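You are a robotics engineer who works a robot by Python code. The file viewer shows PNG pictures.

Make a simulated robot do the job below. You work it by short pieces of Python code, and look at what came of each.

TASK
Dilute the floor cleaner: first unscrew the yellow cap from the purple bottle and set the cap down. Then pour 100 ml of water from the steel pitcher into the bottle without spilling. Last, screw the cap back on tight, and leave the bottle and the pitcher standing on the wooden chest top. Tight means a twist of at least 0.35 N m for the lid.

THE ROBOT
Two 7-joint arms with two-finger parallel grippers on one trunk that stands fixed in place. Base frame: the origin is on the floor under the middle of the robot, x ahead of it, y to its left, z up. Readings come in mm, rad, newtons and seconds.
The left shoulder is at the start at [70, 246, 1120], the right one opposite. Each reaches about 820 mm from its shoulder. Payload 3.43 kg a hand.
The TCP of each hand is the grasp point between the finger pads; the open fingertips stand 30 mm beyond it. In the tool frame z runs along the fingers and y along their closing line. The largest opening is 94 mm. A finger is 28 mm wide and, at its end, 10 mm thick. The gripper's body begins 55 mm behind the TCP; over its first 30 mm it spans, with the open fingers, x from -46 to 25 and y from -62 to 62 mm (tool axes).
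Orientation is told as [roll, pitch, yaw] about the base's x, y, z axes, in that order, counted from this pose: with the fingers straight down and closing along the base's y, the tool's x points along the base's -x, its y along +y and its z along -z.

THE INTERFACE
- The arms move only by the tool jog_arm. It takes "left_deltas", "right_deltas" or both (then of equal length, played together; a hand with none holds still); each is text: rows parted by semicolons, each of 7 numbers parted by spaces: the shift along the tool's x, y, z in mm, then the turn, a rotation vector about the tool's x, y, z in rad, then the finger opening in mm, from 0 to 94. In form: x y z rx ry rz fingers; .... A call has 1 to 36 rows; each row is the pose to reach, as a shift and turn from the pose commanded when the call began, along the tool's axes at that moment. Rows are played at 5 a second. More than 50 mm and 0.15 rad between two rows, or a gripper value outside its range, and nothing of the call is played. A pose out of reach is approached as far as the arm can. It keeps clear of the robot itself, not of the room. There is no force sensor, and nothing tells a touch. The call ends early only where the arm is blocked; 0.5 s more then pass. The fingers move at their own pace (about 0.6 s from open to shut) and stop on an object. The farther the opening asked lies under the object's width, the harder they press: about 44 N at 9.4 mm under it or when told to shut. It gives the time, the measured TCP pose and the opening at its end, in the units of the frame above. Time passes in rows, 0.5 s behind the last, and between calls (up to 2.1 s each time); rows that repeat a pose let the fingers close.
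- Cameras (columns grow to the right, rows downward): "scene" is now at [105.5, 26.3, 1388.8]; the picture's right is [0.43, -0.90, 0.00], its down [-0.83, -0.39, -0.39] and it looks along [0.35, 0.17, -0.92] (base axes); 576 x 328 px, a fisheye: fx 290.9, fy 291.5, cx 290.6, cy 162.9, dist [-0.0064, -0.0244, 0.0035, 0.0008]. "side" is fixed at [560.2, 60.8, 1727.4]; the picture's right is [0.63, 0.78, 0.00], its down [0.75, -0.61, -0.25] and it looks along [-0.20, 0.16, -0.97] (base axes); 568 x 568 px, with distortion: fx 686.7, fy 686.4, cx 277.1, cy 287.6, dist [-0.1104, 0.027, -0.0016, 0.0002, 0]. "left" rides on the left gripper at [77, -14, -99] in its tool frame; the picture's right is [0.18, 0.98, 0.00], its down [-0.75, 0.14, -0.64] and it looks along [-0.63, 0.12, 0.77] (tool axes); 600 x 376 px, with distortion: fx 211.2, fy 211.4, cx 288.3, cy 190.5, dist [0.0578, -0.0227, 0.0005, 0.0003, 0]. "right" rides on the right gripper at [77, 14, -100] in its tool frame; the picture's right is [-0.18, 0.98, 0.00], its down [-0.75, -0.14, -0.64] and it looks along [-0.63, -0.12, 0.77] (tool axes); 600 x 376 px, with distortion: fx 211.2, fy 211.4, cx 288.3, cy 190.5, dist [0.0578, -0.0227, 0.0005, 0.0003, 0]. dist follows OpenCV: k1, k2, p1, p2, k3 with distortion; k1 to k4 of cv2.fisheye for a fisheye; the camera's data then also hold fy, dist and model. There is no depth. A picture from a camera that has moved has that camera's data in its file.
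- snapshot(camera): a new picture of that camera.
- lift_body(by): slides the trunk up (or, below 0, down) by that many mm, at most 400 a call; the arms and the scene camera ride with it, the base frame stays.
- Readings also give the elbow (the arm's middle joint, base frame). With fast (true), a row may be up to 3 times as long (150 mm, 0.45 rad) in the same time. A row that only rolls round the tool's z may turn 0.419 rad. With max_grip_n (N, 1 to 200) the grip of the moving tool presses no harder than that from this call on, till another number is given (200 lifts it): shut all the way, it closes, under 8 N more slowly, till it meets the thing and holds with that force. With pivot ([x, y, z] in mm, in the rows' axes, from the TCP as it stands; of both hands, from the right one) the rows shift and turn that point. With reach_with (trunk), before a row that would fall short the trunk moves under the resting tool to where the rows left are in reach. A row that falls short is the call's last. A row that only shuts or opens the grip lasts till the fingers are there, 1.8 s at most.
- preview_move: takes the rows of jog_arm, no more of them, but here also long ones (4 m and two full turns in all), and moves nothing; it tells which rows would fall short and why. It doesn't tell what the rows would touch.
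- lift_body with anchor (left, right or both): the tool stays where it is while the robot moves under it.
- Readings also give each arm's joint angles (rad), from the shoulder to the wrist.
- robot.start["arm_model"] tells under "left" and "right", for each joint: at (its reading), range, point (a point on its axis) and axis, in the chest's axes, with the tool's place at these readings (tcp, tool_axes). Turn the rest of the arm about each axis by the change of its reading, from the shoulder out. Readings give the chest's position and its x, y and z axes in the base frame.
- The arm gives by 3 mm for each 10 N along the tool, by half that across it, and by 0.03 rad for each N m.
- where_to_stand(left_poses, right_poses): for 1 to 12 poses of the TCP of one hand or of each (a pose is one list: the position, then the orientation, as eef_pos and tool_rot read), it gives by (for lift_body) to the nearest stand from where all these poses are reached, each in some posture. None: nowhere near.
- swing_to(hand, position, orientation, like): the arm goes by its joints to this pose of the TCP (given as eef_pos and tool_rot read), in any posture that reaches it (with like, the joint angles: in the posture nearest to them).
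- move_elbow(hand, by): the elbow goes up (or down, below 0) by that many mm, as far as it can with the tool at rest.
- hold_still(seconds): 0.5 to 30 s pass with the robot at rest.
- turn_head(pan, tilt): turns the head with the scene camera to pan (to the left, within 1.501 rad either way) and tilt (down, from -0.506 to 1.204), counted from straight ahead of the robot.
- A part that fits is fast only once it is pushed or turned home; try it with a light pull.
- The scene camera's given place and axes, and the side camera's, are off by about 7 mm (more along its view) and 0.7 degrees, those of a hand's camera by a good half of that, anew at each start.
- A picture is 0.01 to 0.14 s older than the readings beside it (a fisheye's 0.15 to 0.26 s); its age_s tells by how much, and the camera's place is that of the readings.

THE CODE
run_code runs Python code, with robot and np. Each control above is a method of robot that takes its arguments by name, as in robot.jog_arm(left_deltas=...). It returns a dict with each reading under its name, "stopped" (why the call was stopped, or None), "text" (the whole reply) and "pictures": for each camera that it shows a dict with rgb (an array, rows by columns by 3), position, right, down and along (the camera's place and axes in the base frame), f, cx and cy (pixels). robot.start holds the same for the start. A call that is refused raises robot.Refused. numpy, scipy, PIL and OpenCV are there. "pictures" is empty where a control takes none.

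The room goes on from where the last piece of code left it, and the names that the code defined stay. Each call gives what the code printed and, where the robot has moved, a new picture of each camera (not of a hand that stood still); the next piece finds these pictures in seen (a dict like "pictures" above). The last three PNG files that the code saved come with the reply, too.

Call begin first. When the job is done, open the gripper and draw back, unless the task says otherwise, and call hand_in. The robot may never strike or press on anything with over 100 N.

Request:
begin()

```text
The code runs in /workdir/runs/start0.
time: 0.0
left_eef_pos: [394.5, 434.1, 1127.6]
left_tool_rot: [-0.001, -0.001, -0.001]
left_opening: 93.8
left_joint angles: [2.897, -0.211, -0.733, 1.85, 0.77, -1.497, -0.372]
left_elbow: [159.4, 203.5, 1392.0]
right_eef_pos: [356.7, 24.8, 1208.5]
right_tool_rot: [-0.001, 0.0, 0.0]
right_opening: 94.0
right_joint angles: [2.485, 0.248, 1.41, 1.574, 1.768, 2.044, -2.532]
right_elbow: [250.0, -289.8, 1347.6]
trunk travel left (down, up): [-700.0, 140.0]
chest position: [0.6, 0.2, 1119.2]
chest axes: [[1.0, 0.0002, -0.0001], [-0.0002, 1.0, -0.0001], [0.0001, 0.0001, 1.0]]
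head pan, tilt: [0.442, 1.171]
at 0 s; pictures: scene, right, left, side
```

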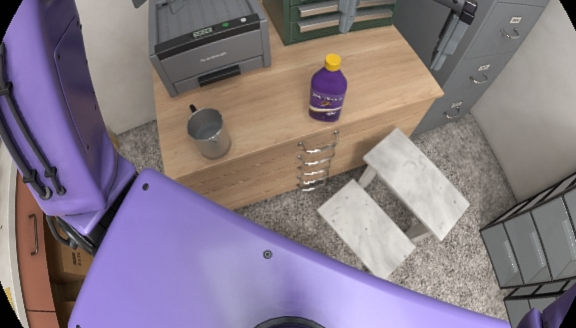

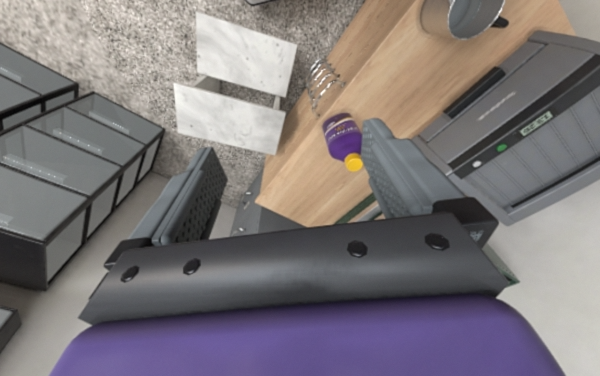

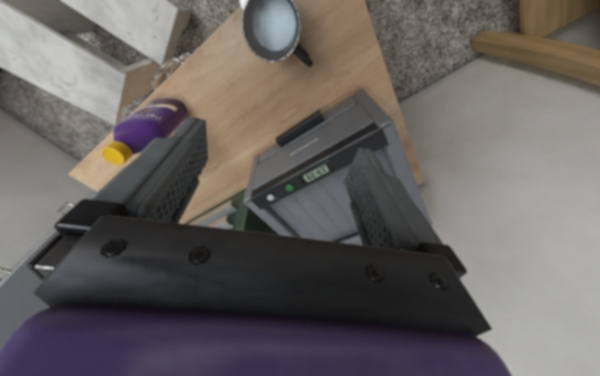

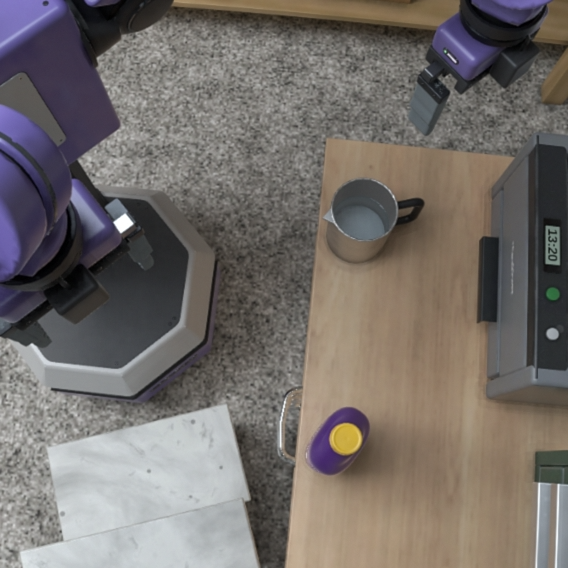

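```python
import json, cv2, os
from PIL import Image
print(robot.start.keys())
for k,v in robot.start.items():
    if k not in ('pictures','text'):
        print(k, v)
for k,p in robot.start['pictures'].items():
    print(k, {a:(b if a!='rgb' else b.shape) for a,b in p.items()})
print([m for m in dir(robot) if not m.startswith('_')])
print(os.getcwd(), os.listdir('.'))
P0=robot.start['pictures']
def crop(p,box,s,name):
    im=Image.fromarray(p['rgb'] if isinstance(p,dict) else p).crop(box)
    im=im.resize((int(im.width*s),int(im.height*s)),Image.BICUBIC); im.save(name)
crop(P0['side'],(280,140,460,300),5,'a.png')
crop(P0['side'],(270,370,410,500),6,'b.png')
crop(P0['scene'],(150,30,390,190),4,'c.png')
```

```text
dict_keys(['stopped', 'text', 'time', 'left_eef_pos', 'left_tool_rot', 'left_opening', 'left_joint angles', 'left_elbow', 'right_eef_pos', 'right_tool_rot', 'right_opening', 'right_joint angles', 'right_elbow', 'trunk travel left (down, up)', 'chest position', 'chest axes', 'head pan, tilt', 'pictures', 'arm_model'])
stopped None
time 0.0
left_eef_pos [394.5, 434.1, 1127.6]
left_tool_rot [-0.001, -0.001, -0.001]
left_opening 93.8
left_joint angles [2.897, -0.211, -0.733, 1.85, 0.77, -1.497, -0.372]
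left_elbow [159.4, 203.5, 1392.0]
right_eef_pos [356.7, 24.8, 1208.5]
right_tool_rot [-0.001, 0.0, 0.0]
right_opening 94.0
right_joint angles [2.485, 0.248, 1.41, 1.574, 1.768, 2.044, -2.532]
right_elbow [250.0, -289.8, 1347.6]
trunk travel left (down, up) [-700.0, 140.0]
chest position [0.6, 0.2, 1119.2]
chest axes [[1.0, 0.0002, -0.0001], [-0.0002, 1.0, -0.0001], [0.0001, 0.0001, 1.0]]
head pan, tilt [0.442, 1.171]
arm_model {'left': {'at': [2.89742, -0.21136, -0.73374, 1.85075, 0.77056, -1.49749, -0.37123], 'range': [[-1.15192, 2.96706], [-0.40143, 2.56563], [-2.56563, 2.56563], [0.03491, 2.51327], [-2.86234, 2.86234], [-2.86234, 2.86234], [-3.00197, 3.00197]], 'point': [[69.9, 177.0, 0.1], [69.9, 246.2, 0.1], [90.4, 227.9, 82.5], [160.7, 204.8, 273.5], [244.2, 277.8, 267.7], [394.3, 434.1, 198.7], [394.4, 434.1, 143.7]], 'axis': [[0.0, -1.0, -0.0001], [-0.9703, 0.0, 0.2417], [-0.2363, 0.2099, -0.9487], [-0.6122, 0.7261, 0.3131], [-0.6599, -0.6873, 0.3036], [0.3131, -0.8074, 0.5], [-0.0015, -0.0007, 1.0]], 'slides': [False, False, False, False, False, False, False], 'tcp': [394.6, 434.2, 8.7], 'tool_axes': [[-1.0, 0.0005, -0.0015], [0.0005, 1.0, 0.0007], [0.0015, 0.0007, -1.0]]}, 'right': {'at': [2.48587, 0.24714, 1.41058, 1.57376, 1.76819, 2.04378, -2.5323], 'range': [[-1.15192, 2.96706], [-0.40143, 2.56563], [-2.56563, 2.56563], [0.03491, 2.51327], [-2.86234, 2.86234], [-2.86234, 2.86234], [-3.00197, 3.00197]], 'point': [[69.9, -177.2, 0.1], [69.9, -246.4, 0.1], [121.2, -267.6, 66.8], [249.1, -288.8, 225.4], [295.8, -193.5, 258.0], [357.6, 24.4, 279.0], [357.6, 24.4, 224.0]], 'axis': [[0.0, -1.0, -0.0001], [0.7927, 0.0001, -0.6096], [0.5911, -0.2446, 0.7686], [-0.7588, 0.1546, 0.6327], [0.2718, 0.9579, 0.092], [-0.4955, 0.7107, -0.4994], [-0.0005, 0.0008, -1.0]], 'slides':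 [False, False, False, False, False, False, False], 'tcp': [357.5, 24.5, 89.0], 'tool_axes': [[-1.0, 0.0004, 0.0005], [0.0004, 1.0, 0.0008], [-0.0005, 0.0008, -1.0]]}}
scene {'position': array([ 105.5,   26.3, 1388.8]), 'right': array([ 0.427 , -0.9043,  0.    ]), 'down': array([-0.8332, -0.3934, -0.3887]), 'along': array([ 0.3515,  0.1659, -0.9214]), 'f': 290.9, 'cx': 290.6, 'cy': 162.9, 'fy': 291.5, 'dist': array([-0.0064, -0.0244,  0.0035,  0.0008]), 'model': 'fisheye', 'age_s': 0.224, 'rgb': (328, 576, 3)}
right {'position': array([ 280.5,   39.6, 1309.1]), 'right': array([1.839e-01, 9.830e-01, 2.000e-04]), 'down': array([ 0.7543, -0.1414,  0.6412]), 'along': array([ 0.6303, -0.1177, -0.7674]), 'f': 211.2, 'cx': 288.3, 'cy': 190.5, 'fy': 211.4, 'dist': array([ 0.0578, -0.0227,  0.0005,  0.0003,  0.    ]), 'model': 'radial', 'age_s': 0.027, 'rgb': (376, 600, 3)}
left {'position': array([ 318.4,  419.1, 1228. ]), 'right': array([-0.1841,  0.9829,  0.0011]), 'down': array([0.7545, 0.1407, 0.641 ]), 'along': array([ 0.6299,  0.1189, -0.7676]), 'f': 211.2, 'cx': 288.3, 'cy': 190.5, 'fy': 211.4, 'dist': array([ 0.0578, -0.0227,  0.0005,  0.0003,  0.    ]), 'model': 'radial', 'age_s': 0.031, 'rgb': (376, 600, 3)}
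side {'position': array([ 560.2,   60.8, 1727.4]), 'right': array([0.6277, 0.7784, 0.    ]), 'down': array([ 0.7536, -0.6077, -0.2508]), 'along': array([-0.1952,  0.1574, -0.968 ]), 'f': 686.7, 'cx': 277.1, 'cy': 287.6, 'fy': 686.4, 'dist': array([-0.1104,  0.027 , -0.0016,  0.0002,  0.    ]), 'model': 'radial', 'age_s': 0.068, 'rgb': (568, 568, 3)}
['Refused', 'start']
/workdir/runs/start0 ['now.json', '.link', '.new', '.mark', '.shown', 'printed.txt', 'pics']
at 0 s; pictures: a.png, b.png, c.png
```

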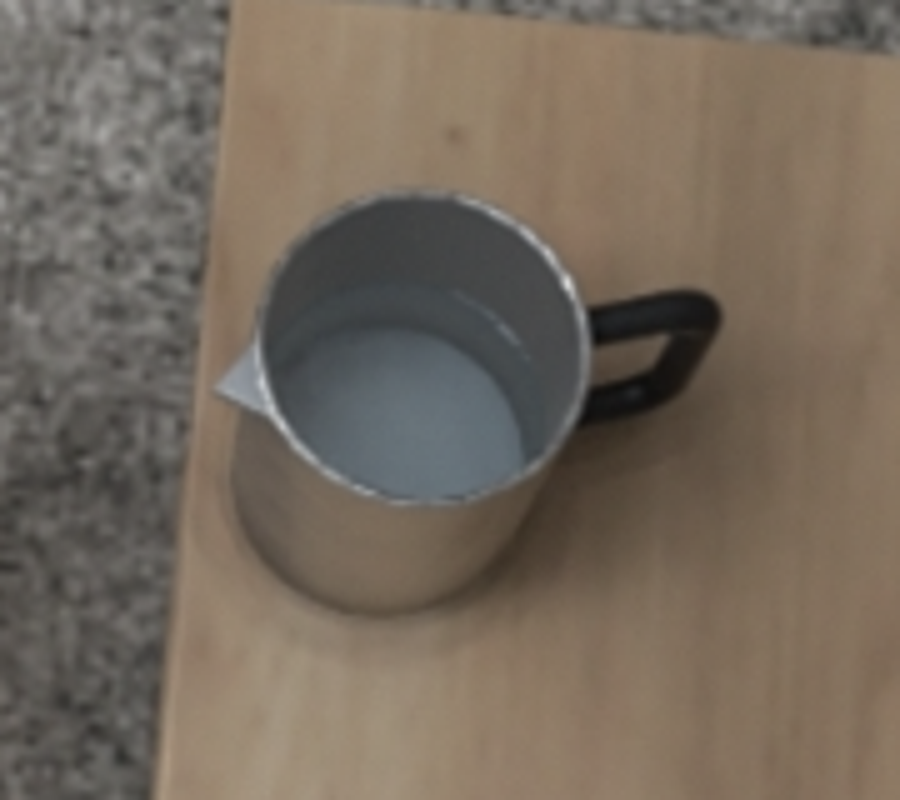

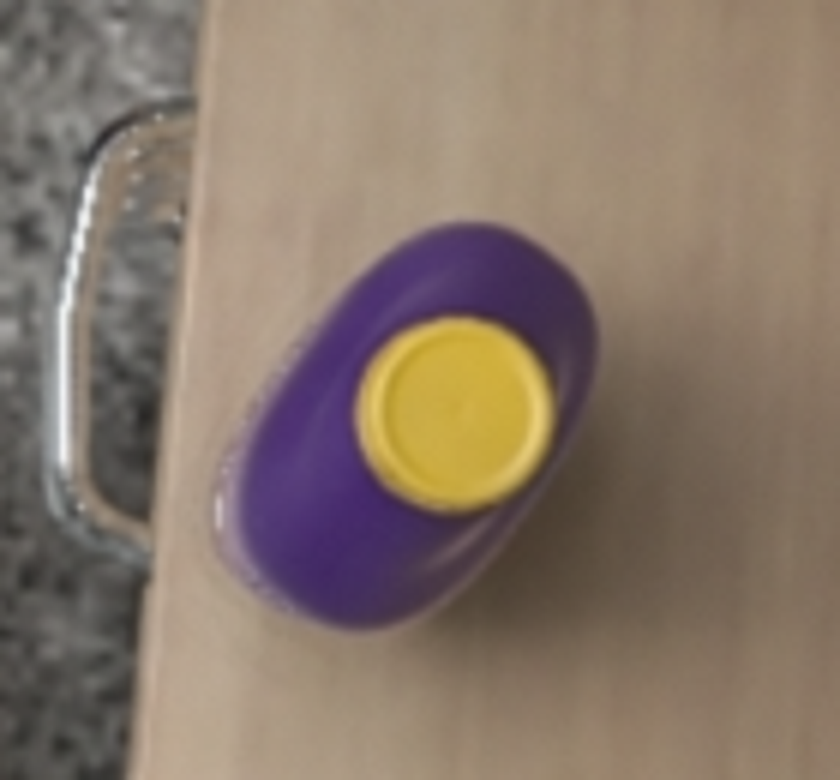

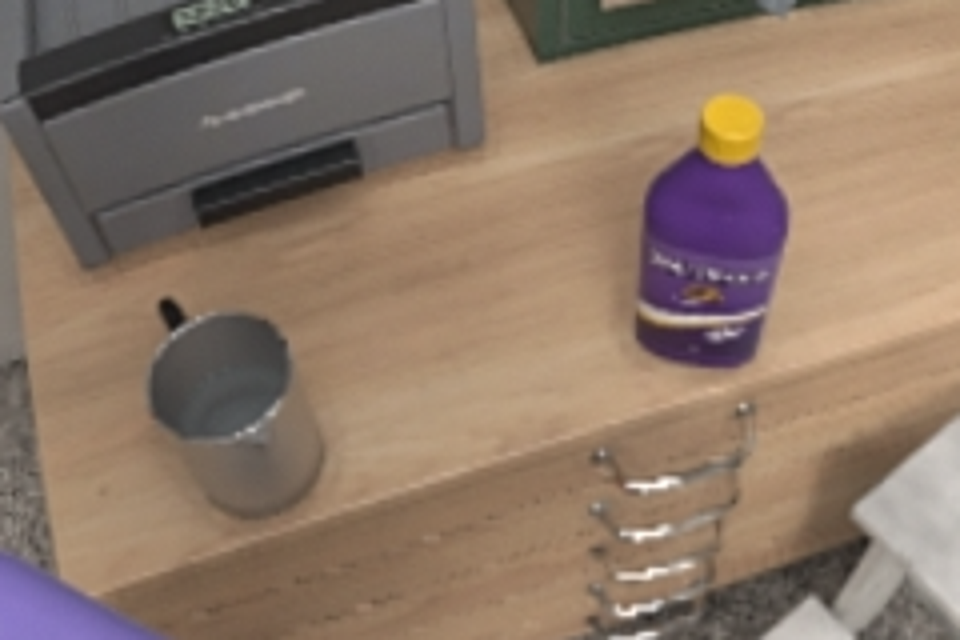

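```python
from scipy.spatial.transform import Rotation as Rot
from scipy.optimize import least_squares
def K(p): return np.array([[p['f'],0,p['cx']],[0,p.get('fy',p['f']),p['cy']],[0,0,1.]])
def Rc(p):
    R=np.array([p['right'],p['down'],p['along']],float); u,s,vt=np.linalg.svd(R); return u@vt
def ray(p,uv):
    uv=np.array(uv,float).reshape(-1,1,2)
    if p['model']=='fisheye': n=cv2.fisheye.undistortPoints(uv,K(p),np.array(p['dist'],float))
    else: n=cv2.undistortPointsIter(uv,K(p),np.array(p['dist'],float),None,None,(3,100,1e-9))
    n=n.reshape(-1,2); d=np.c_[n,np.ones(len(n))]@Rc(p); d/=np.linalg.norm(d,axis=1)[:,None]
    return d[0] if len(d)==1 else d
def proj(p,X):
    X=np.array(X,float).reshape(-1,3); c=(X-p['position'])@Rc(p).T
    if p['model']=='fisheye': u,_=cv2.fisheye.projectPoints(c.reshape(-1,1,3),np.zeros(3),np.zeros(3),K(p),np.array(p['dist'],float))
    else: u,_=cv2.projectPoints(c.reshape(-1,1,3),np.zeros(3),np.zeros(3),K(p),np.array(p['dist'],float))
    u=u.reshape(-1,2); return u[0] if len(u)==1 else u
def tri(obs):
    A=np.zeros((3,3));b=np.zeros(3)
    for p,uv in obs:
        d=ray(p,uv);M=np.eye(3)-np.outer(d,d);A+=M;b+=M@p['position']
    X=np.linalg.solve(A,b)
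    return X,[np.round(proj(p,X)-uv,1) for p,uv in obs]
def onz(p,uv,z):
    d=ray(p,uv); 
    if d.ndim==1: return p['position']+d*(z-p['position'][2])/d[2]
    return p['position']+d*((z-p['position'][2])/d[:,2])[:,None]
np.set_printoptions(precision=3,suppress=True,linewidth=150)
S,C,L,Rr=P0['side'],P0['scene'],P0['left'],P0['right']
print('captop',tri([(S,(345.5,438.5)),(C,(332.6,58.8)),(Rr,(354.5,164.5)),(L,(112.5,155))]))
print('rim c',tri([(S,(364.3,209)),(C,(204.6,123.6)),(L,(271,23))]))
print('corner',tri([(S,(326.5,139)),(C,(165,179))]))
print('corner right',tri([(Rr,(256,202)),(C,(443,93)),(L,(69,174))]))
print('spout',tri([(S,(323,217)),(C,(215,141.5))]))
print('handle top',tri([(S,(421,201)),(C,(191.5,105.5)),(L,(310,64)),(Rr,(507,23))]))
crop(L,(200,0,360,100),6,'a.png');crop(Rr,(300,0,540,190),4,'b.png')
```

```text
captop (array([584.389, 142.503, 879.385]), [array([-3.6, -1.9]), array([-0.3,  0.2]), array([-0.7,  0.6]), array([2.5, 2.3])])
rim c (array([348.337, 394.22 , 755.036]), [array([-3.5,  0.3]), array([-1.8,  0.6]), array([-0.1,  5.2])])
corner (array([188.019, 470.703, 642.17 ]), [array([-0.2,  0.5]), array([-0.3, -0.1])])
corner right (array([ 866.022, -213.773,  640.798]), [array([-0.5, -0.1]), array([-0.7,  0.2]), array([-0.1,  0.8])])
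spout (array([320.972, 341.869, 747.874]), [array([-0.6,  1. ]), array([-0.7, -0.2])])
handle top (array([391.142, 477.972, 737.538]), [array([-2.7,  0.9]), array([-2.4, -0.3]), array([0.3, 0.7]), array([-2.7,  2.4])])
at 0 s; pictures: a.png, b.png
```

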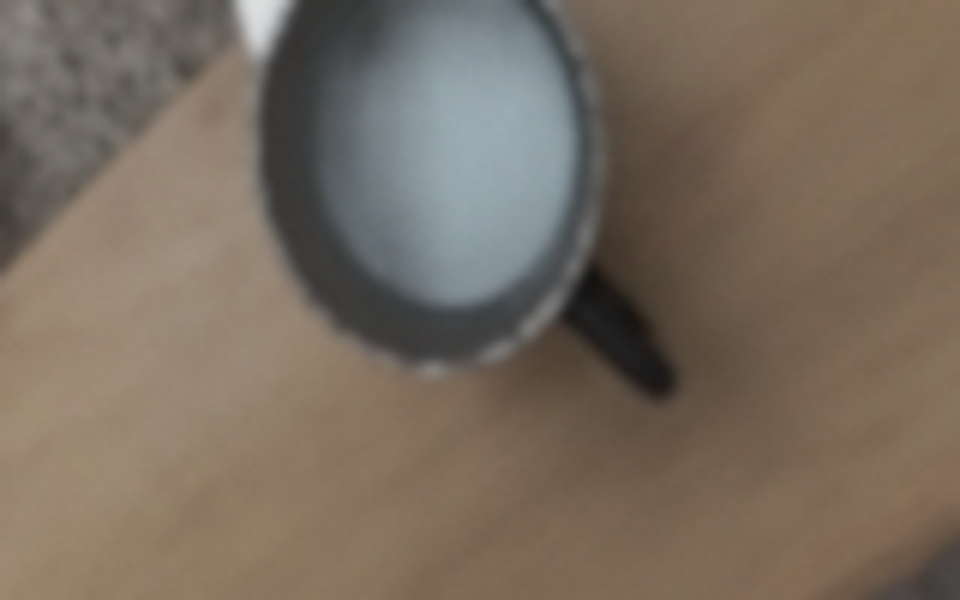

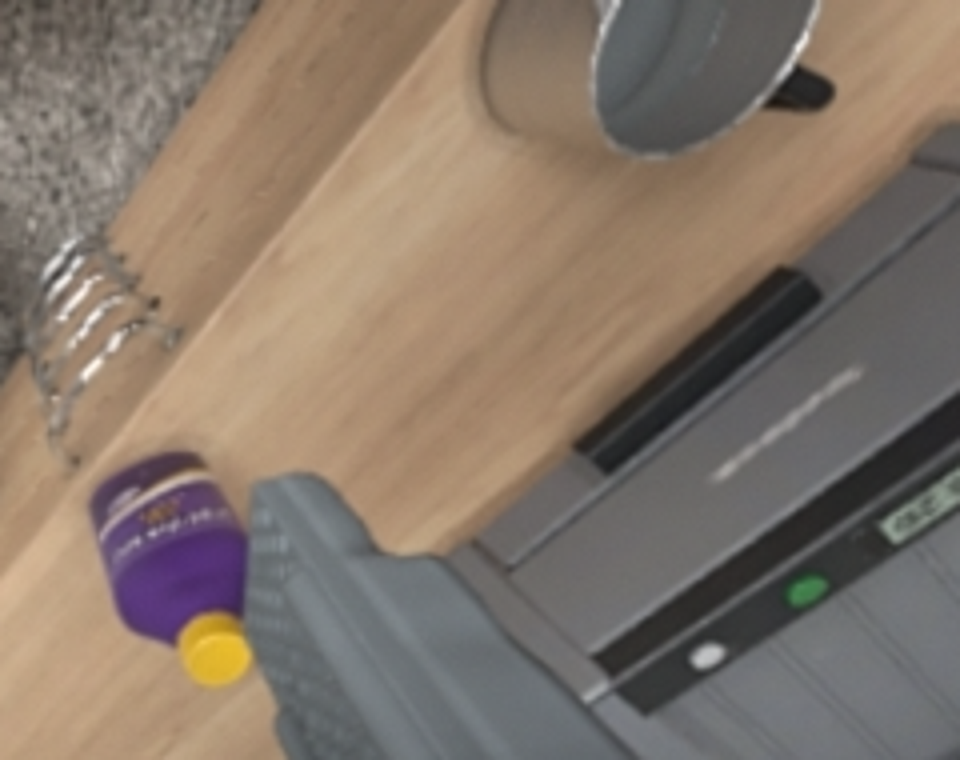

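```python
O=np.array([188,470.7,0]);U=np.array([866-188,-213.8-470.7,0]);U/=np.linalg.norm(U);V=np.array([-U[1],U[0],0])
def uv(X): X=np.array(X,float); return np.array([(X-O)@U,(X-O)@V,X[2]])
print('printer base L',uv(onz(C,(171.5,96.5),641)),'R',uv(onz(C,(270.5,66),641)))
print('green btn',[uv(x) if i==0 else x for i,x in enumerate(tri([(S,(553,294)),(L,(289.5,188)),(Rr,(501.5,148)),(C,(225,25))]))])
print('toolbox base',uv(onz(C,(285,45),641)),uv(onz(C,(393,25),641)))
print('toolbox top',uv(onz(S,(536,452),800)))
print('bottle',uv([584.4,142.5,879]),'pitcher',uv([348,394,755]),'handle',uv([391,478,737]))
print('stool',tri([(C,(397,127)),(Rr,(277,154))]))
R0=np.diag([-1.,1,-1])
def rpy2R(r): return Rot.from_euler('xyz',r).as_matrix()@R0
def R2rpy(R): return Rot.from_matrix(R@R0).as_euler('xyz')
AM=robot.start['arm_model']
def fk(h,q,chest=None,full=False):
    m=AM[h]; chest=np.array(chest if chest is not None else ST['chest position'],float)
    R=np.eye(3);t=np.zeros(3);pts=[]
    for i in range(7):
        a=np.array(m['axis'][i]);a=a/np.linalg.norm(a);p=np.array(m['point'][i])
        pts.append(R@p+t+chest)
        Ri=Rot.from_rotvec(a*(q[i]-m['at'][i])).as_matrix()
        t=R@(p-Ri@p)+t;R=R@Ri
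    T=R@np.array(m['tcp'])+t+chest; RT=R@np.array(m['tool_axes']).T
    return (T,RT,np.array(pts)) if full else (T,RT)
ST=dict(robot.start)
def upd(r):
    for k,v in r.items():
        if k not in('pictures',): ST[k]=v
    return r
def pose(h): return np.array(ST[h+'_eef_pos'],float),rpy2R(ST[h+'_tool_rot'])
for h in('left','right'): print(fk(h,ST[h+'_joint angles'],full=True))
def ik(h,p,R,q0,chest=None,w=0.02):
    rg=np.array(AM[h]['range'])
    def f(q):
        T,RT=fk(h,q,chest); return np.r_[(T-p)/100,Rot.from_matrix(RT@R.T).as_rotvec(),w*(q-q0)]
    s=least_squares(f,np.clip(q0,rg[:,0]+.03,rg[:,1]-.03),bounds=(rg[:,0]+.02,rg[:,1]-.02))
    return s.x,np.linalg.norm(s.fun[:3])*100,np.linalg.norm(s.fun[3:6])
def mkR(z,x):
    z=np.array(z,float);z/=np.linalg.norm(z);x=np.array(x,float);x=x-z*(x@z);x/=np.linalg.norm(x);return np.c_[x,np.cross(z,x),z]
def hd(deg,el=0):
    a,e=np.radians(deg),np.radians(el);return np.array([np.cos(a)*np.cos(e),np.sin(a)*np.cos(e),np.sin(e)])
Z=np.array([0,0,1.])
import time
```

```text
printer base L [ 64.64  288.721 641.   ] R [417.184 285.608 641.   ]
green btn [array([296.967, 315.326, 849.842]), [array([-2.8,  1. ]), array([1.1, 0.2]), array([-2.2,  0.1]), array([-1.1, -1.2])]]
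toolbox base [497.294 367.807 641.   ] [966.53  366.608 641.   ]
toolbox top [502.624 319.88  800.   ]
bottle [512.134  50.668 879.   ] pitcher [167.089  59.7   755.   ] handle [137.67  149.363 737.   ]
stool (array([708.912, -94.41 , 544.782]), [array([-1.9, -0.4]), array([-1.6,  0.6])])
(array([ 395.521,  434.371, 1127.847]), array([[-1.   ,  0.002,  0.001],
       [ 0.002,  1.   ,  0.001],
       [-0.001,  0.001, -1.   ]]), array([[  70.5  ,  177.2  , 1119.3  ],
       [  70.5  ,  246.4  , 1119.3  ],
       [  91.036,  228.131, 1201.698],
       [ 161.432,  205.087, 1392.669],
       [ 244.994,  278.016, 1386.862],
       [ 395.224,  434.184, 1317.847],
       [ 395.323,  434.209, 1262.847]]))
(array([ 358.405,   24.352, 1207.939]), array([[-1.   ,  0.002, -0.002],
       [ 0.002,  1.   ,  0.001],
       [ 0.002,  0.001, -1.   ]]), array([[  70.5  , -177.   , 1119.3  ],
       [  70.5  , -246.2  , 1119.3  ],
       [ 121.847, -267.472, 1185.941],
       [ 249.887, -288.85 , 1344.404],
       [ 296.699, -193.594, 1376.97 ],
       [ 358.699,   24.253, 1397.939],
       [ 358.643,   24.252, 1342.939]]))
at 0 s; pictures: none, as the robot has not moved
```

```python
CMD={h:list(pose(h)) for h in('left','right')}
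GR={'left':94.,'right':94.}
def rowtxt(h,poses,grips):
    p0,Rb=CMD[h];out=[]
    for (p,R),g in zip(poses,grips):
        d=Rb.T@(p-p0);rv=Rot.from_matrix(Rb.T@R).as_rotvec()
        out.append('%.2f %.2f %.2f %.5f %.5f %.5f %.1f'%(*d,*rv,g))
    return '; '.join(out)
def interp(a,b,v=25,w=0.1,ease=True,nmin=1):
    (p0,Ra),(p1,Rb)=a,b
    rv=Rot.from_matrix(Rb@Ra.T).as_rotvec()
    k=1.5 if ease else 1
    n=max(nmin,int(np.ceil(k*max(np.linalg.norm(p1-p0)/v,np.linalg.norm(rv)/w))))
    out=[]
    for i in range(1,n+1):
        s=i/n
        if ease: s=s*s*(3-2*s)
        out.append((p0+(p1-p0)*s,Rot.from_rotvec(rv*s).as_matrix()@Ra))
    return out
def report(h):
    p,R=pose(h);pc,Rm=CMD[h]
    print(h,'t',ST['time'],'pos',p,'rpy',ST[h+'_tool_rot'],'open',ST[h+'_opening'],'err',np.round(p-pc,1),np.round(Rot.from_matrix(R@Rm.T).as_rotvec(),3),'q',ST[h+'_joint angles'],'elb',ST[h+'_elbow'],'chest z',ST['chest position'][2])
LAST={}
def play(h,poses,grips=None,quiet=False,**kw):
    if grips is None: grips=[GR[h]]*len(poses)
    for i in range(0,len(poses),36):
        ps,gs=poses[i:i+36],grips[i:i+36]
        r=upd(robot.jog_arm(**{h+'_deltas':rowtxt(h,ps,gs)},**kw)); LAST['r']=r
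        GR[h]=gs[-1]
        if r['stopped']:
            print('STOPPED',r['stopped'],r['text']);CMD[h]=list(pose(h));report(h);raise RuntimeError('stopped')
        CMD[h]=[ps[-1][0].copy(),ps[-1][1].copy()]
    if not quiet: report(h)
    return r
def move(h,p=None,R=None,v=30,w=0.12,**kw):
    p=CMD[h][0] if p is None else np.array(p,float);R=CMD[h][1] if R is None else R
    return play(h,interp(CMD[h],(p,R),v,w),**kw)
def grip(h,g,n=3,**kw): return play(h,[tuple(CMD[h])]*n,[g]*n,**kw)
def prev(h,poses):
    r=robot.preview_move(**{h+'_deltas':rowtxt(h,poses,[GR[h]]*len(poses))});print(r['text']);return r
PICS=[]
def snap(c):
    r=robot.snapshot(camera=c);upd(r);p=dict(r['pictures'][c]);p['cam']=c
    p['st']={k:ST[k] for k in ST if 'eef' in k or 'tool_rot' in k or 'opening' in k or k=='time'}
    PICS.append(p);p['id']=len(PICS)-1;return p
CAMOFF={'left':np.array([77,-14,-99.]),'right':np.array([77,14,-100.])}
# look pose: tool down, camera looks at -x tool 40deg. pitcher centre visible in upper half
Rl=mkR(hd(0,-78)*np.array([-1,1,1]),[-1,0,0])
Rl=mkR([-0.3,0,-1],[-1,0,0])
pl=np.array([400,420,900.])
print(R2rpy(Rl),pl+Rl@CAMOFF['left'])
r=prev('left',[(pl,Rl)]);print(r.keys())
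```

```text
[0.    0.291 0.   ] [ 354.695  406.    1016.951]
every row is in reach
dict_keys(['stopped', 'text', 'every row is in reach', 'pictures'])
at 0 s; pictures: scene, side
```

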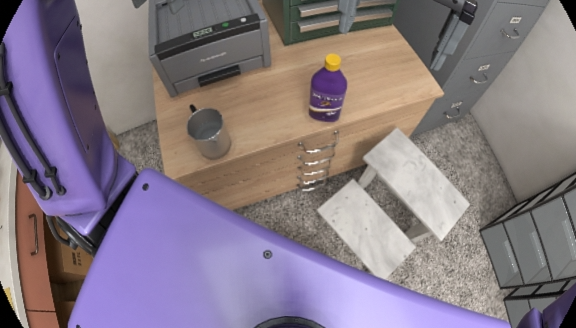

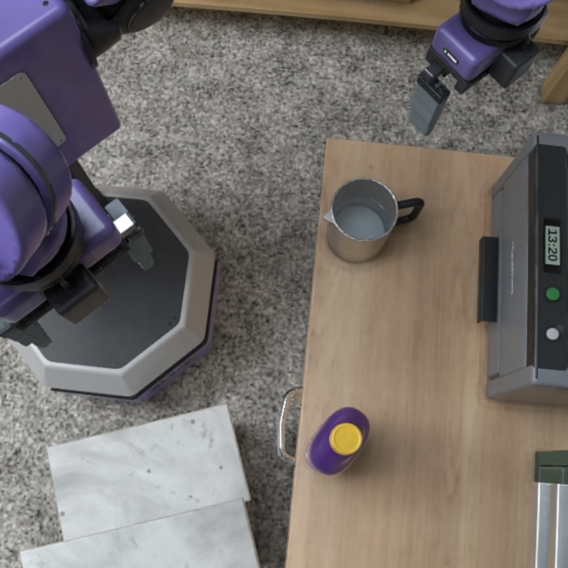

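```python
s0=snap('side');c0=snap('scene');l0=snap('left');r0=snap('right')
r=upd(robot.lift_body(by=-140));print(r['text'])
CMD={h:list(pose(h)) for h in('left','right')}
l1=snap('left');r1=snap('right')
move('left',[400,420,850],Rl)
l2=snap('left')
crop(l2,(150,0,450,220),3.5,'a.png')
```

```text
time: 2.4
left_eef_pos: [395.4, 435.6, 989.7]
left_tool_rot: [-0.001, -0.001, -0.001]
left_opening: 93.8
left_joint angles: [2.897, -0.211, -0.735, 1.85, 0.771, -1.497, -0.372]
left_elbow: [159.5, 207.9, 1252.2]
right_eef_pos: [358.7, 25.5, 1069.9]
right_tool_rot: [-0.001, 0.0, 0.0]
right_opening: 94.0
right_joint angles: [2.487, 0.246, 1.41, 1.573, 1.77, 2.044, -2.532]
right_elbow: [249.4, -292.1, 1206.4]
trunk travel left (down, up): [-560.0, 280.0]
chest position: [-0.4, -0.2, 979.5]
chest axes: [[1.0, 0.0, -0.0002], [0.0, 1.0, -0.0002], [0.0002, 0.0002, 1.0]]
head pan, tilt: [0.442, 1.171]
left t 4.4 pos [399.6 420.9 849. ] rpy [0.0, 0.288, -0.001] open 93.8 err [-0.4  0.9 -1. ] [-0.    -0.003 -0.001] q [2.552, -0.159, -0.63, 1.852, 0.716, -1.36, -0.335] elb [250.1, 220.3, 1206.4] chest z 979.2
at 4 s; pictures: scene, right, left, side, a.png
```

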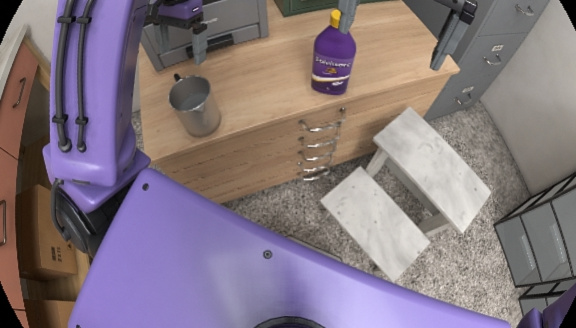

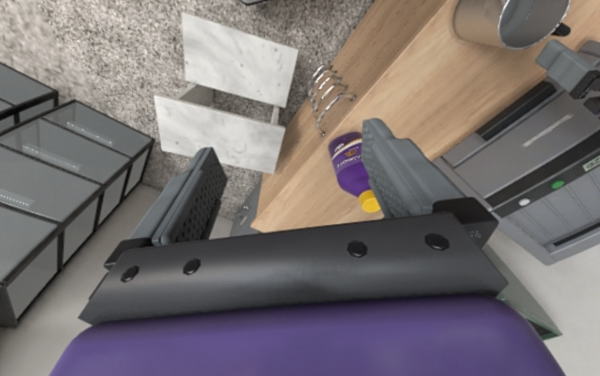

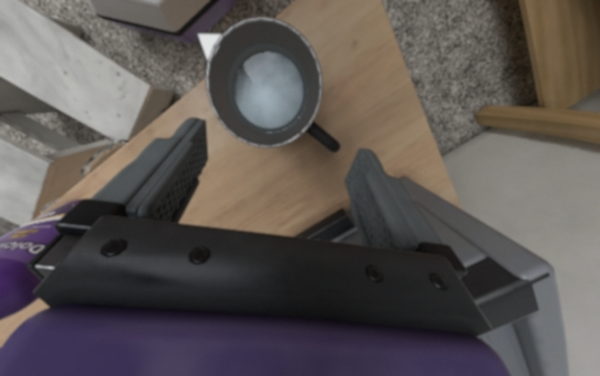

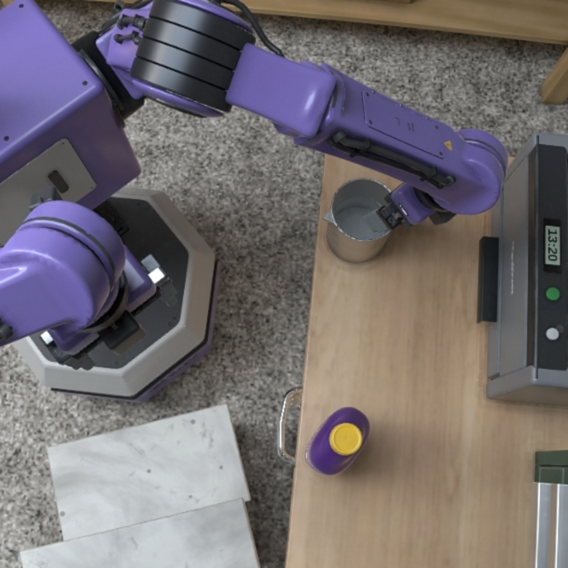

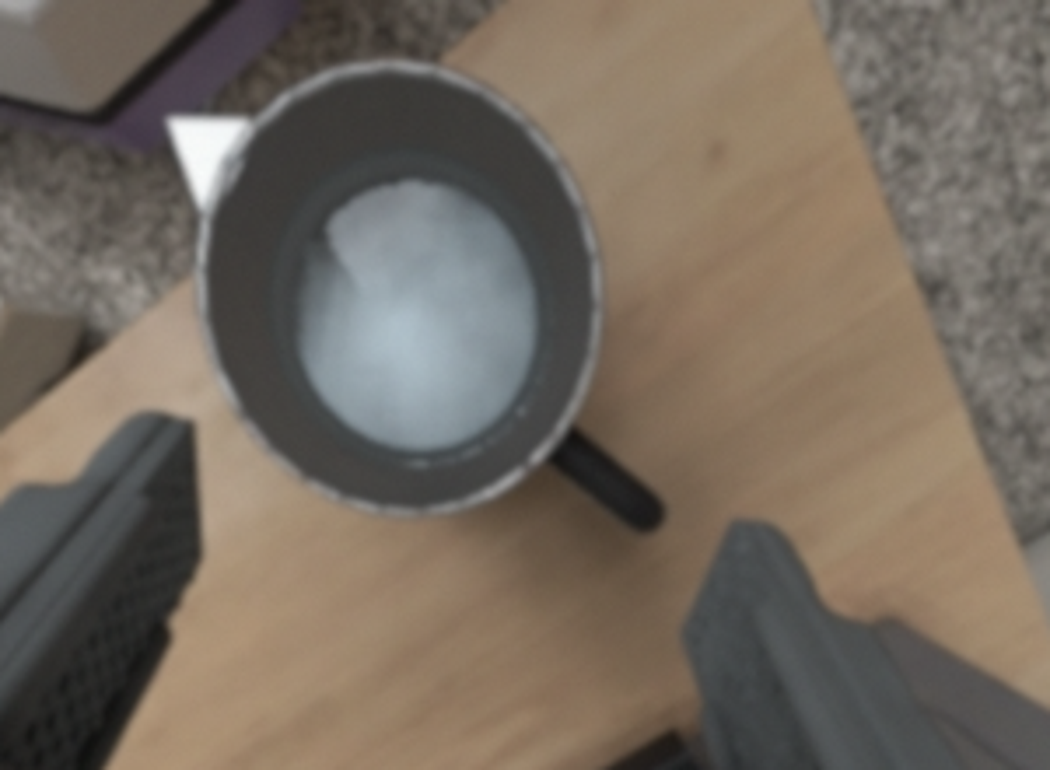

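```python
DIRT={'left':np.array([-0.275,0.054,1.07]),'right':np.array([-0.275,-0.054,1.07])}
for h in DIRT: DIRT[h]/=np.linalg.norm(DIRT[h])
def lookpose(h,target,R,d): return np.array(target,float)-R@(CAMOFF[h]+d*DIRT[h]),R
def tool(az,el,flip=False):
    # z points to azimuth az, elevation el (neg = down); x (camera side) is "up/forward" unless flip
    z=hd(az,el);x=hd(az,el+90);return mkR(z,-x if flip else x)
PC=np.array([348,394,730.])
cands=[lookpose('left',PC,tool(-117,-75),215),lookpose('left',PC,tool(-117,-50),225),lookpose('left',PC,tool(-150,-50),225),lookpose('left',PC,tool(0,-65,True),240),lookpose('left',PC,tool(63,-65,True),240)]
q=np.array(ST['left_joint angles'])
for p,R in cands:
    s=ik('left',p,R,q);print(p,R2rpy(R),p+R@CAMOFF['left'],s,uv(fk('left',s[0],full=True)[2][5]))
```

```text
[368.01  440.988 829.177] [-0.     0.262  1.1  ] [358.35  391.193 944.732] (array([ 2.535, -0.067, -0.8  ,  1.948,  0.997, -1.352,  0.378]), np.float64(0.008017700162963208), np.float64(0.0003533760595797522)) [ 132.312  153.642 1012.702]
[387.264 477.702 807.36 ] [-0.     0.698  1.1  ] [401.85  475.49  932.693] (array([ 2.334,  0.367, -0.688,  1.458,  1.062, -1.911,  0.725]), np.float64(0.03658208578448282), np.float64(0.001164986355611233)) [ 96.923 262.287 953.01 ]
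[426.517 442.814 807.36 ] [0.    0.698 0.524] [437.545 433.015 932.693] (array([ 2.186,  0.175, -0.584,  1.318,  0.979, -2.018,  0.472]), np.float64(0.04255314293642103), np.float64(0.0012496014769866122)) [218.645 267.763 953.035]
[307.427 396.283 858.016] [ 0.    -0.436  0.   ] [195.802 382.283 915.199] (array([ 2.947, -0.285, -0.856,  2.493,  1.206, -0.957, -1.289]), np.float64(7.5183982691276405), np.float64(0.14327849189966535)) [  80.984    9.07  1038.675]
[327.546 358.886 858.016] [ 0.    -0.436  1.1  ] [289.344 253.072 915.199] (array([ 2.947, -0.381, -0.378,  2.381,  0.448, -0.78 ,  0.828]), np.float64(19.67830527231003), np.float64(0.25703146987443326)) [ 219.936    4.136 1028.306]
at 4 s; pictures: none, as the robot has not moved
```

```python
LV=[l2]
for p,R in cands[:3]:
    move('left',p,R); LV.append(snap('left'))
for i,n in zip((1,2,3),'abc'): crop(LV[i],(160,0,420,200),4,n+'.png')
```

```text
left t 7.4 pos [368.3 439.4 827.9] rpy [0.002, 0.264, 1.098] open 93.8 err [ 0.3 -1.6 -1.3] [-0.001  0.003 -0.002] q [2.522, -0.08, -0.808, 1.955, 1.021, -1.358, 0.361] elb [253.0, 245.5, 1203.5] chest z 979.3
left t 9.2 pos [385.7 475.  805.6] rpy [0.0, 0.698, 1.1] open 93.8 err [-1.6 -2.7 -1.8] [ 0. -0.  0.] q [2.32, 0.347, -0.703, 1.468, 1.089, -1.915, 0.709] elb [279.8, 364.6, 1145.2] chest z 979.0
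left t 11.3 pos [424.8 443.2 806.2] rpy [-0.001, 0.699, 0.523] open 93.8 err [-1.7  0.4 -1.2] [-0.001  0.     0.   ] q [2.204, 0.202, -0.55, 1.326, 0.93, -1.998, 0.487] elb [311.5, 319.1, 1125.4] chest z 979.3
at 11 s; pictures: scene, left, side, a.png, b.png, c.png
```

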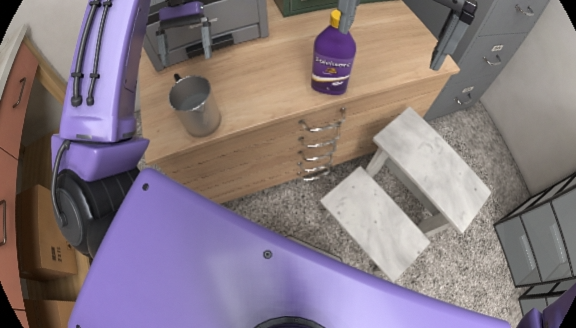

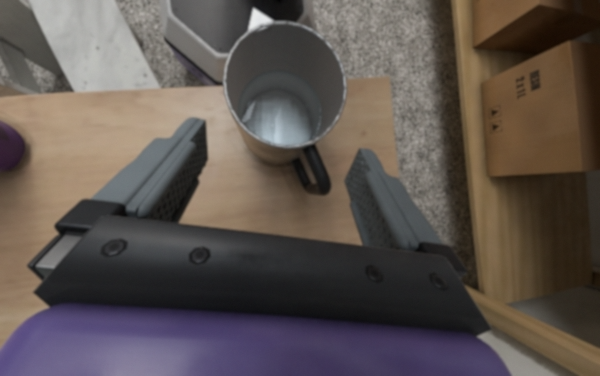

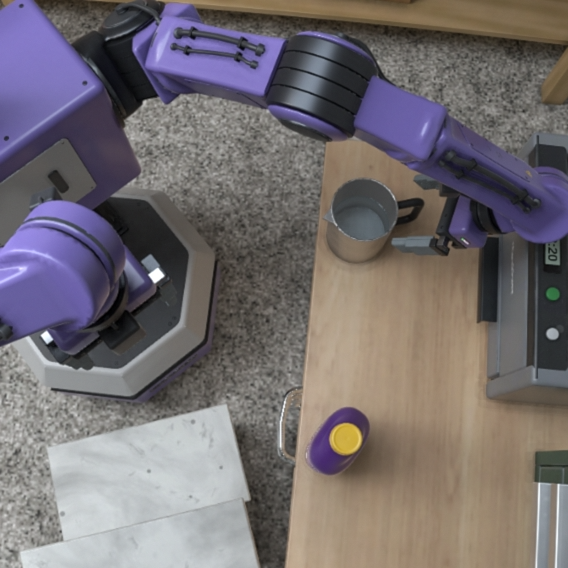

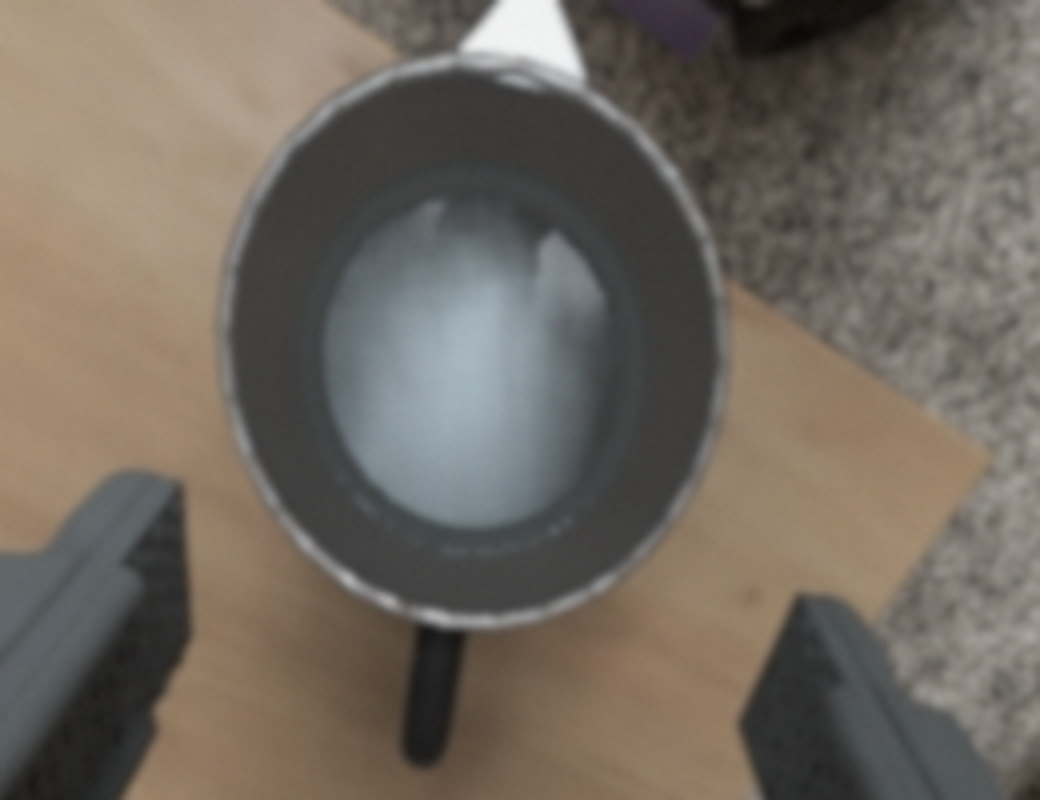

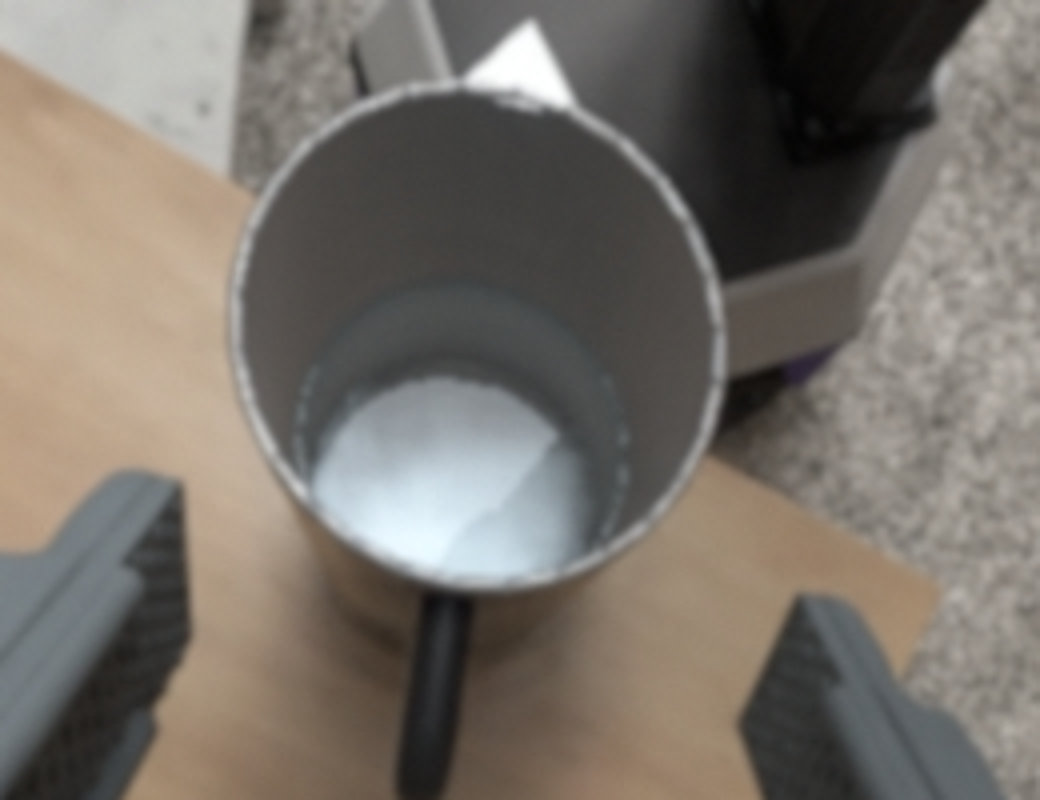

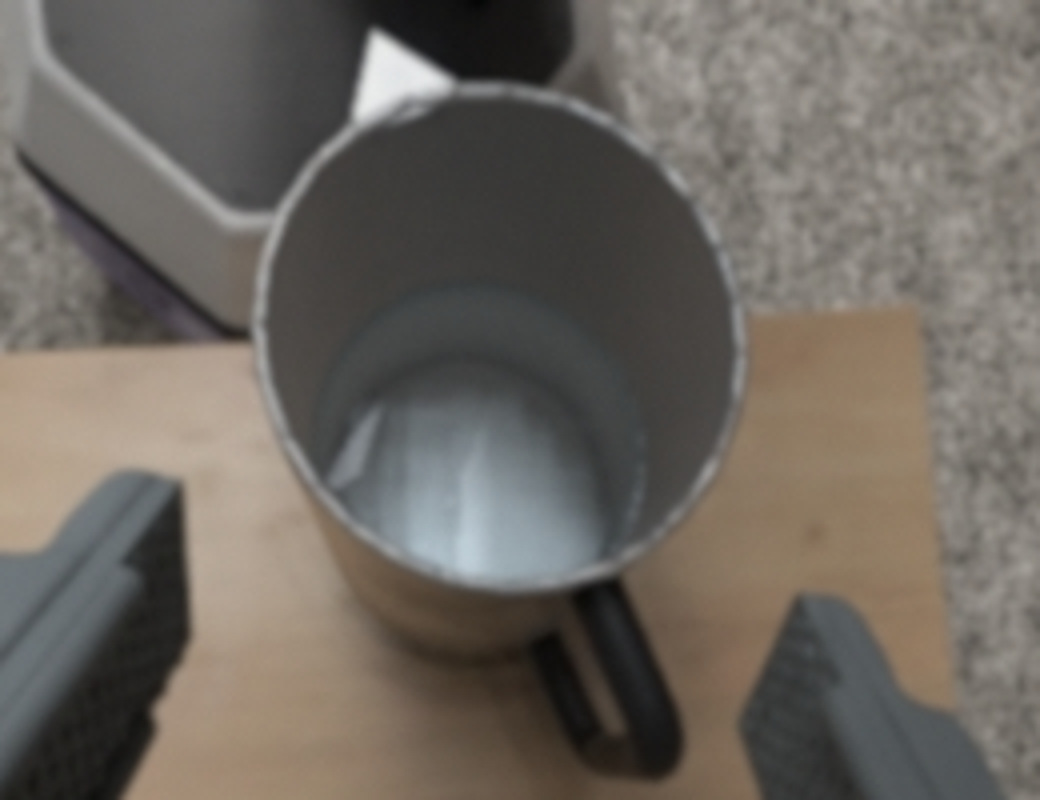

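```python
def iks(h,p,R,chest=None,n=25,seed=0):
    rg=np.array(AM[h]['range']);rs=np.random.RandomState(seed);out=[]
    for i in range(n):
        q0=rs.uniform(rg[:,0],rg[:,1]);q,e,er=ik(h,p,R,q0,chest,w=0.003)
        if e<1 and er<0.01: out.append(q)
    return out
qr=np.array(ST['right_joint angles'])
for az in (90,100,110,115):
  for z in (770,):
    R=tool(az,0);p=np.array([584,142,z])-12*R[:,2]
    print(az,z,robot.where_to_stand(right_poses=[list(p)+list(R2rpy(R))])['text'])
Rt=tool(95,0);pt=np.array([590,0,860.])
q=qr.copy()
for p,R in interp(CMD['right'],(pt,Rt),60,0.25,ease=False):
    q,e,er=ik('right',p,R,q);print(p,q,round(e,1),round(er,3),fk('right',q,full=True)[2][3])
prev('right',interp(CMD['right'],(pt,Rt),60,0.25,ease=False))
```

```text
solution.py:74: UserWarning: Gimbal lock detected. Setting third angle to zero since it is not possible to uniquely determine all angles.
90 770 by: -200.0
100 770 by: -200.0
110 770 by: None
115 770 by: None
[ 384.4     22.667 1046.578] [ 2.353  0.304  1.406  1.546  1.844  1.949 -2.418] 0.0 0.0 [ 274.915 -305.322 1176.849]
[ 410.1     19.833 1023.256] [ 2.221  0.369  1.41   1.526  1.926  1.842 -2.313] 0.0 0.0 [ 295.538 -323.615 1145.537]
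[435.8    17.    999.933] [ 2.091  0.429  1.419  1.5    2.014  1.732 -2.228] 0.0 0.0 [ 310.593 -340.296 1112.512]
[461.5    14.167 976.611] [ 1.962  0.481  1.434  1.467  2.111  1.625 -2.163] 0.0 0.0 [ 320.804 -354.385 1078.65 ]
[487.2    11.333 953.289] [ 1.831  0.521  1.457  1.425  2.216  1.522 -2.117] 0.0 0.0 [ 327.028 -365.148 1044.567]
[512.9     8.5   929.967] [ 1.699  0.548  1.49   1.374  2.331  1.425 -2.086] 0.0 0.0 [ 330.087 -372.058 1010.635]
[538.6     5.667 906.644] [ 1.566  0.558  1.532  1.315  2.454  1.337 -2.07 ] 0.0 0.0 [ 330.645 -374.737  977.082]
[564.3     2.833 883.322] [ 1.434  0.551  1.585  1.248  2.582  1.259 -2.063] 0.0 0.0 [ 329.179 -372.878  944.148]
[590.   0. 860.] [ 1.306  0.525  1.648  1.172  2.713  1.19  -2.062] 0.0 0.0 [ 326.041 -366.187  912.251]
every row is in reach
at 11 s; pictures: scene, side
```

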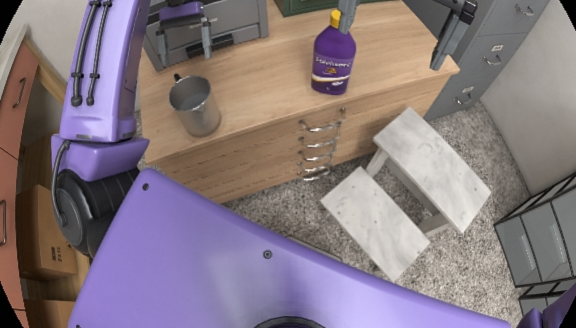

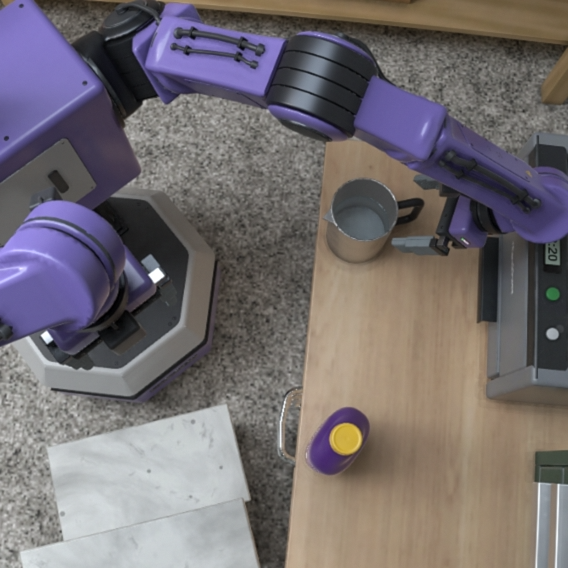

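```python
import warnings;warnings.filterwarnings('ignore')
BC=np.array([584,142,830.])
rc=[lookpose('right',BC,tool(50,-50),270),lookpose('right',BC,tool(30,-15),270),lookpose('right',BC,tool(60,-5),270),(pt,Rt)]
q=qr.copy();cur=CMD['right'];allp=[]
for p,R in rc:
    for pp,RR in interp(cur,(p,R),60,0.25,ease=False):
        q,e,er=ik('right',pp,RR,q);allp.append((pp,RR))
    cur=(p,R);print(p,q,round(e,1),round(er,3),fk('right',q,full=True)[2][3],fk('right',q,full=True)[2][5])
prev('right',allp)
```

```text
[511.912  57.363 947.133] [2.207 0.423 1.217 1.801 1.562 0.884 0.284] 0.0 0.0 [ 296.956 -340.077 1134.808] [ 433.422  -36.199 1092.689]
[446.54   63.583 862.184] [ 1.849  0.392  1.143  2.283 -0.28   1.466  1.495] 0.0 0.001 [ 339.909 -332.267 1043.884] [287.639 -28.217 911.393]
[502.573   2.601 834.214] [ 1.311  0.903  1.46   2.069 -0.935  0.218  2.122] 0.0 0.002 [ 264.131 -455.68   924.275] [ 407.704 -161.152  850.972]
[590.   0. 860.] [ 1.877 -0.381 -0.406  1.125 -1.995  2.427  2.982] 6.1 0.141 [ 337.888 -149.635 1035.815] [ 609.827 -191.925  843.465]
every row is in reach
at 11 s; pictures: scene, side
```

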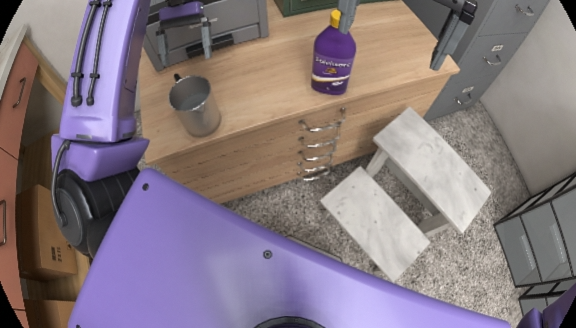

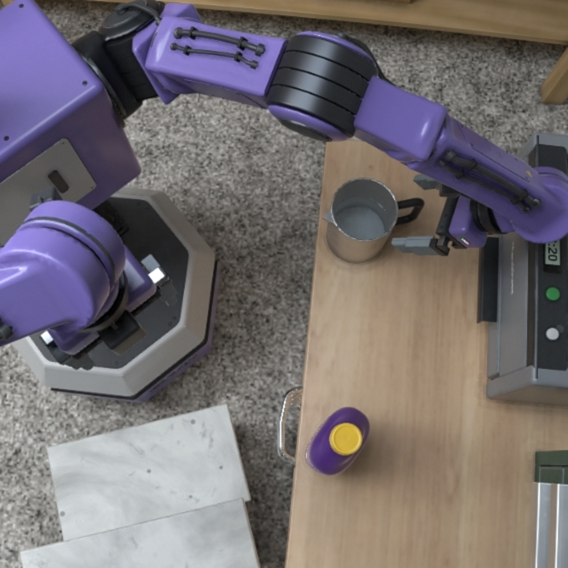

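```python
def sim(h,targets,chest=None,q=None,cur=None,verbose=True):
    q=np.array(ST[h+'_joint angles']) if q is None else q;cur=CMD[h] if cur is None else cur;allp=[]
    for p,R in targets:
        me=0
        for pp,RR in interp(cur,(p,R),50,0.2,ease=False):
            q,e,er=ik(h,pp,RR,q,chest);allp.append((pp,RR));me=max(me,e,er*100)
        cur=(p,R);J=fk(h,q,chest,full=True)[2]
        if verbose: print(np.round(p),'q',np.round(q,2),'maxerr',round(me,1),'elb',np.round(J[3]),'wrist',np.round(J[5]))
    return allp,q
rc=[lookpose('right',BC,tool(50,-70),290),lookpose('right',BC,tool(70,-45),270),lookpose('right',BC,tool(100,-30),270),(pt,Rt)]
sim('right',rc)
RV=[]
for p,R in rc:
    move('right',p,R);RV.append(snap('right'))
def mont(ps,name,s=1.0,cols=2,box=None):
    ims=[Image.fromarray(p['rgb'] if isinstance(p,dict) else p) for p in ps]
    if box: ims=[i.crop(box) for i in ims]
    ims=[i.resize((int(i.width*s),int(i.height*s)),Image.BICUBIC) for i in ims]
    w=max(i.width for i in ims);hh=max(i.height for i in ims);M=Image.new('RGB',(w*cols,hh*((len(ims)+cols-1)//cols)))
    for k,i in enumerate(ims): M.paste(i,((k%cols)*w,(k//cols)*hh))
    M.save(name)
mont(RV,'a.png',1.3)
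```

```text
[541.  91. 998.] q [ 2.23  0.04  1.23  1.17  1.82  1.48 -0.28] maxerr 0.0 elb [ 304. -230. 1151.] wrist [ 500.   41. 1177.]
[542.  29. 937.] q [ 1.97  0.57  1.35  1.68  1.82  0.89 -0.45] maxerr 0.0 elb [ 311. -378. 1074.] wrist [ 496.  -98. 1071.]
[608.  -0. 902.] q [ 1.58  0.4   1.61  1.02  2.14  1.43 -1.71] maxerr 0.1 elb [ 347. -332.  984.] wrist [ 637. -163.  997.]
[590.   0. 860.] q [ 1.17  0.5   1.88  1.17  2.47  1.22 -1.95] maxerr 0.0 elb [ 319. -361.  883.] wrist [ 607. -189.  860.]
right t 17.5 pos [540.4  89.9 996.6] rpy [0.0, 0.346, -2.269] open 94.0 err [-1.1 -1.2 -1.4] [-0.002  0.002 -0.   ] q [2.232, 0.051, 1.232, 1.182, 1.806, 1.478, -0.272] elb [306.1, -235.3, 1149.4] chest z 980.0
right t 19.5 pos [541.3  28.8 935.8] rpy [0.002, 0.789, -1.918] open 94.0 err [-0.6  0.2 -1.2] [ 0.003 -0.003  0.   ] q [1.958, 0.574, 1.361, 1.693, 1.805, 0.887, -0.443] elb [314.2, -379.2, 1073.3] chest z 980.0
right t 21.4 pos [608.3  -3.6 900.6] rpy [-0.003, 1.048, -1.397] open 94.0 err [ 0.  -3.1 -1.4] [0.001 0.002 0.002] q [1.583, 0.408, 1.604, 1.028, 2.142, 1.436, -1.717] elb [346.4, -337.9, 982.2] chest z 980.0
right t 23.3 pos [589.5  -1.7 859.8] rpy [-1.795, 1.568, 3.002] open 94.0 err [-0.5 -1.7 -0.2] [ 0.     0.003 -0.003] q [1.162, 0.511, 1.887, 1.187, 2.464, 1.21, -1.946] elb [317.5, -363.2, 879.4] chest z 980.0
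at 23 s; pictures: scene, right, side, a.png
```

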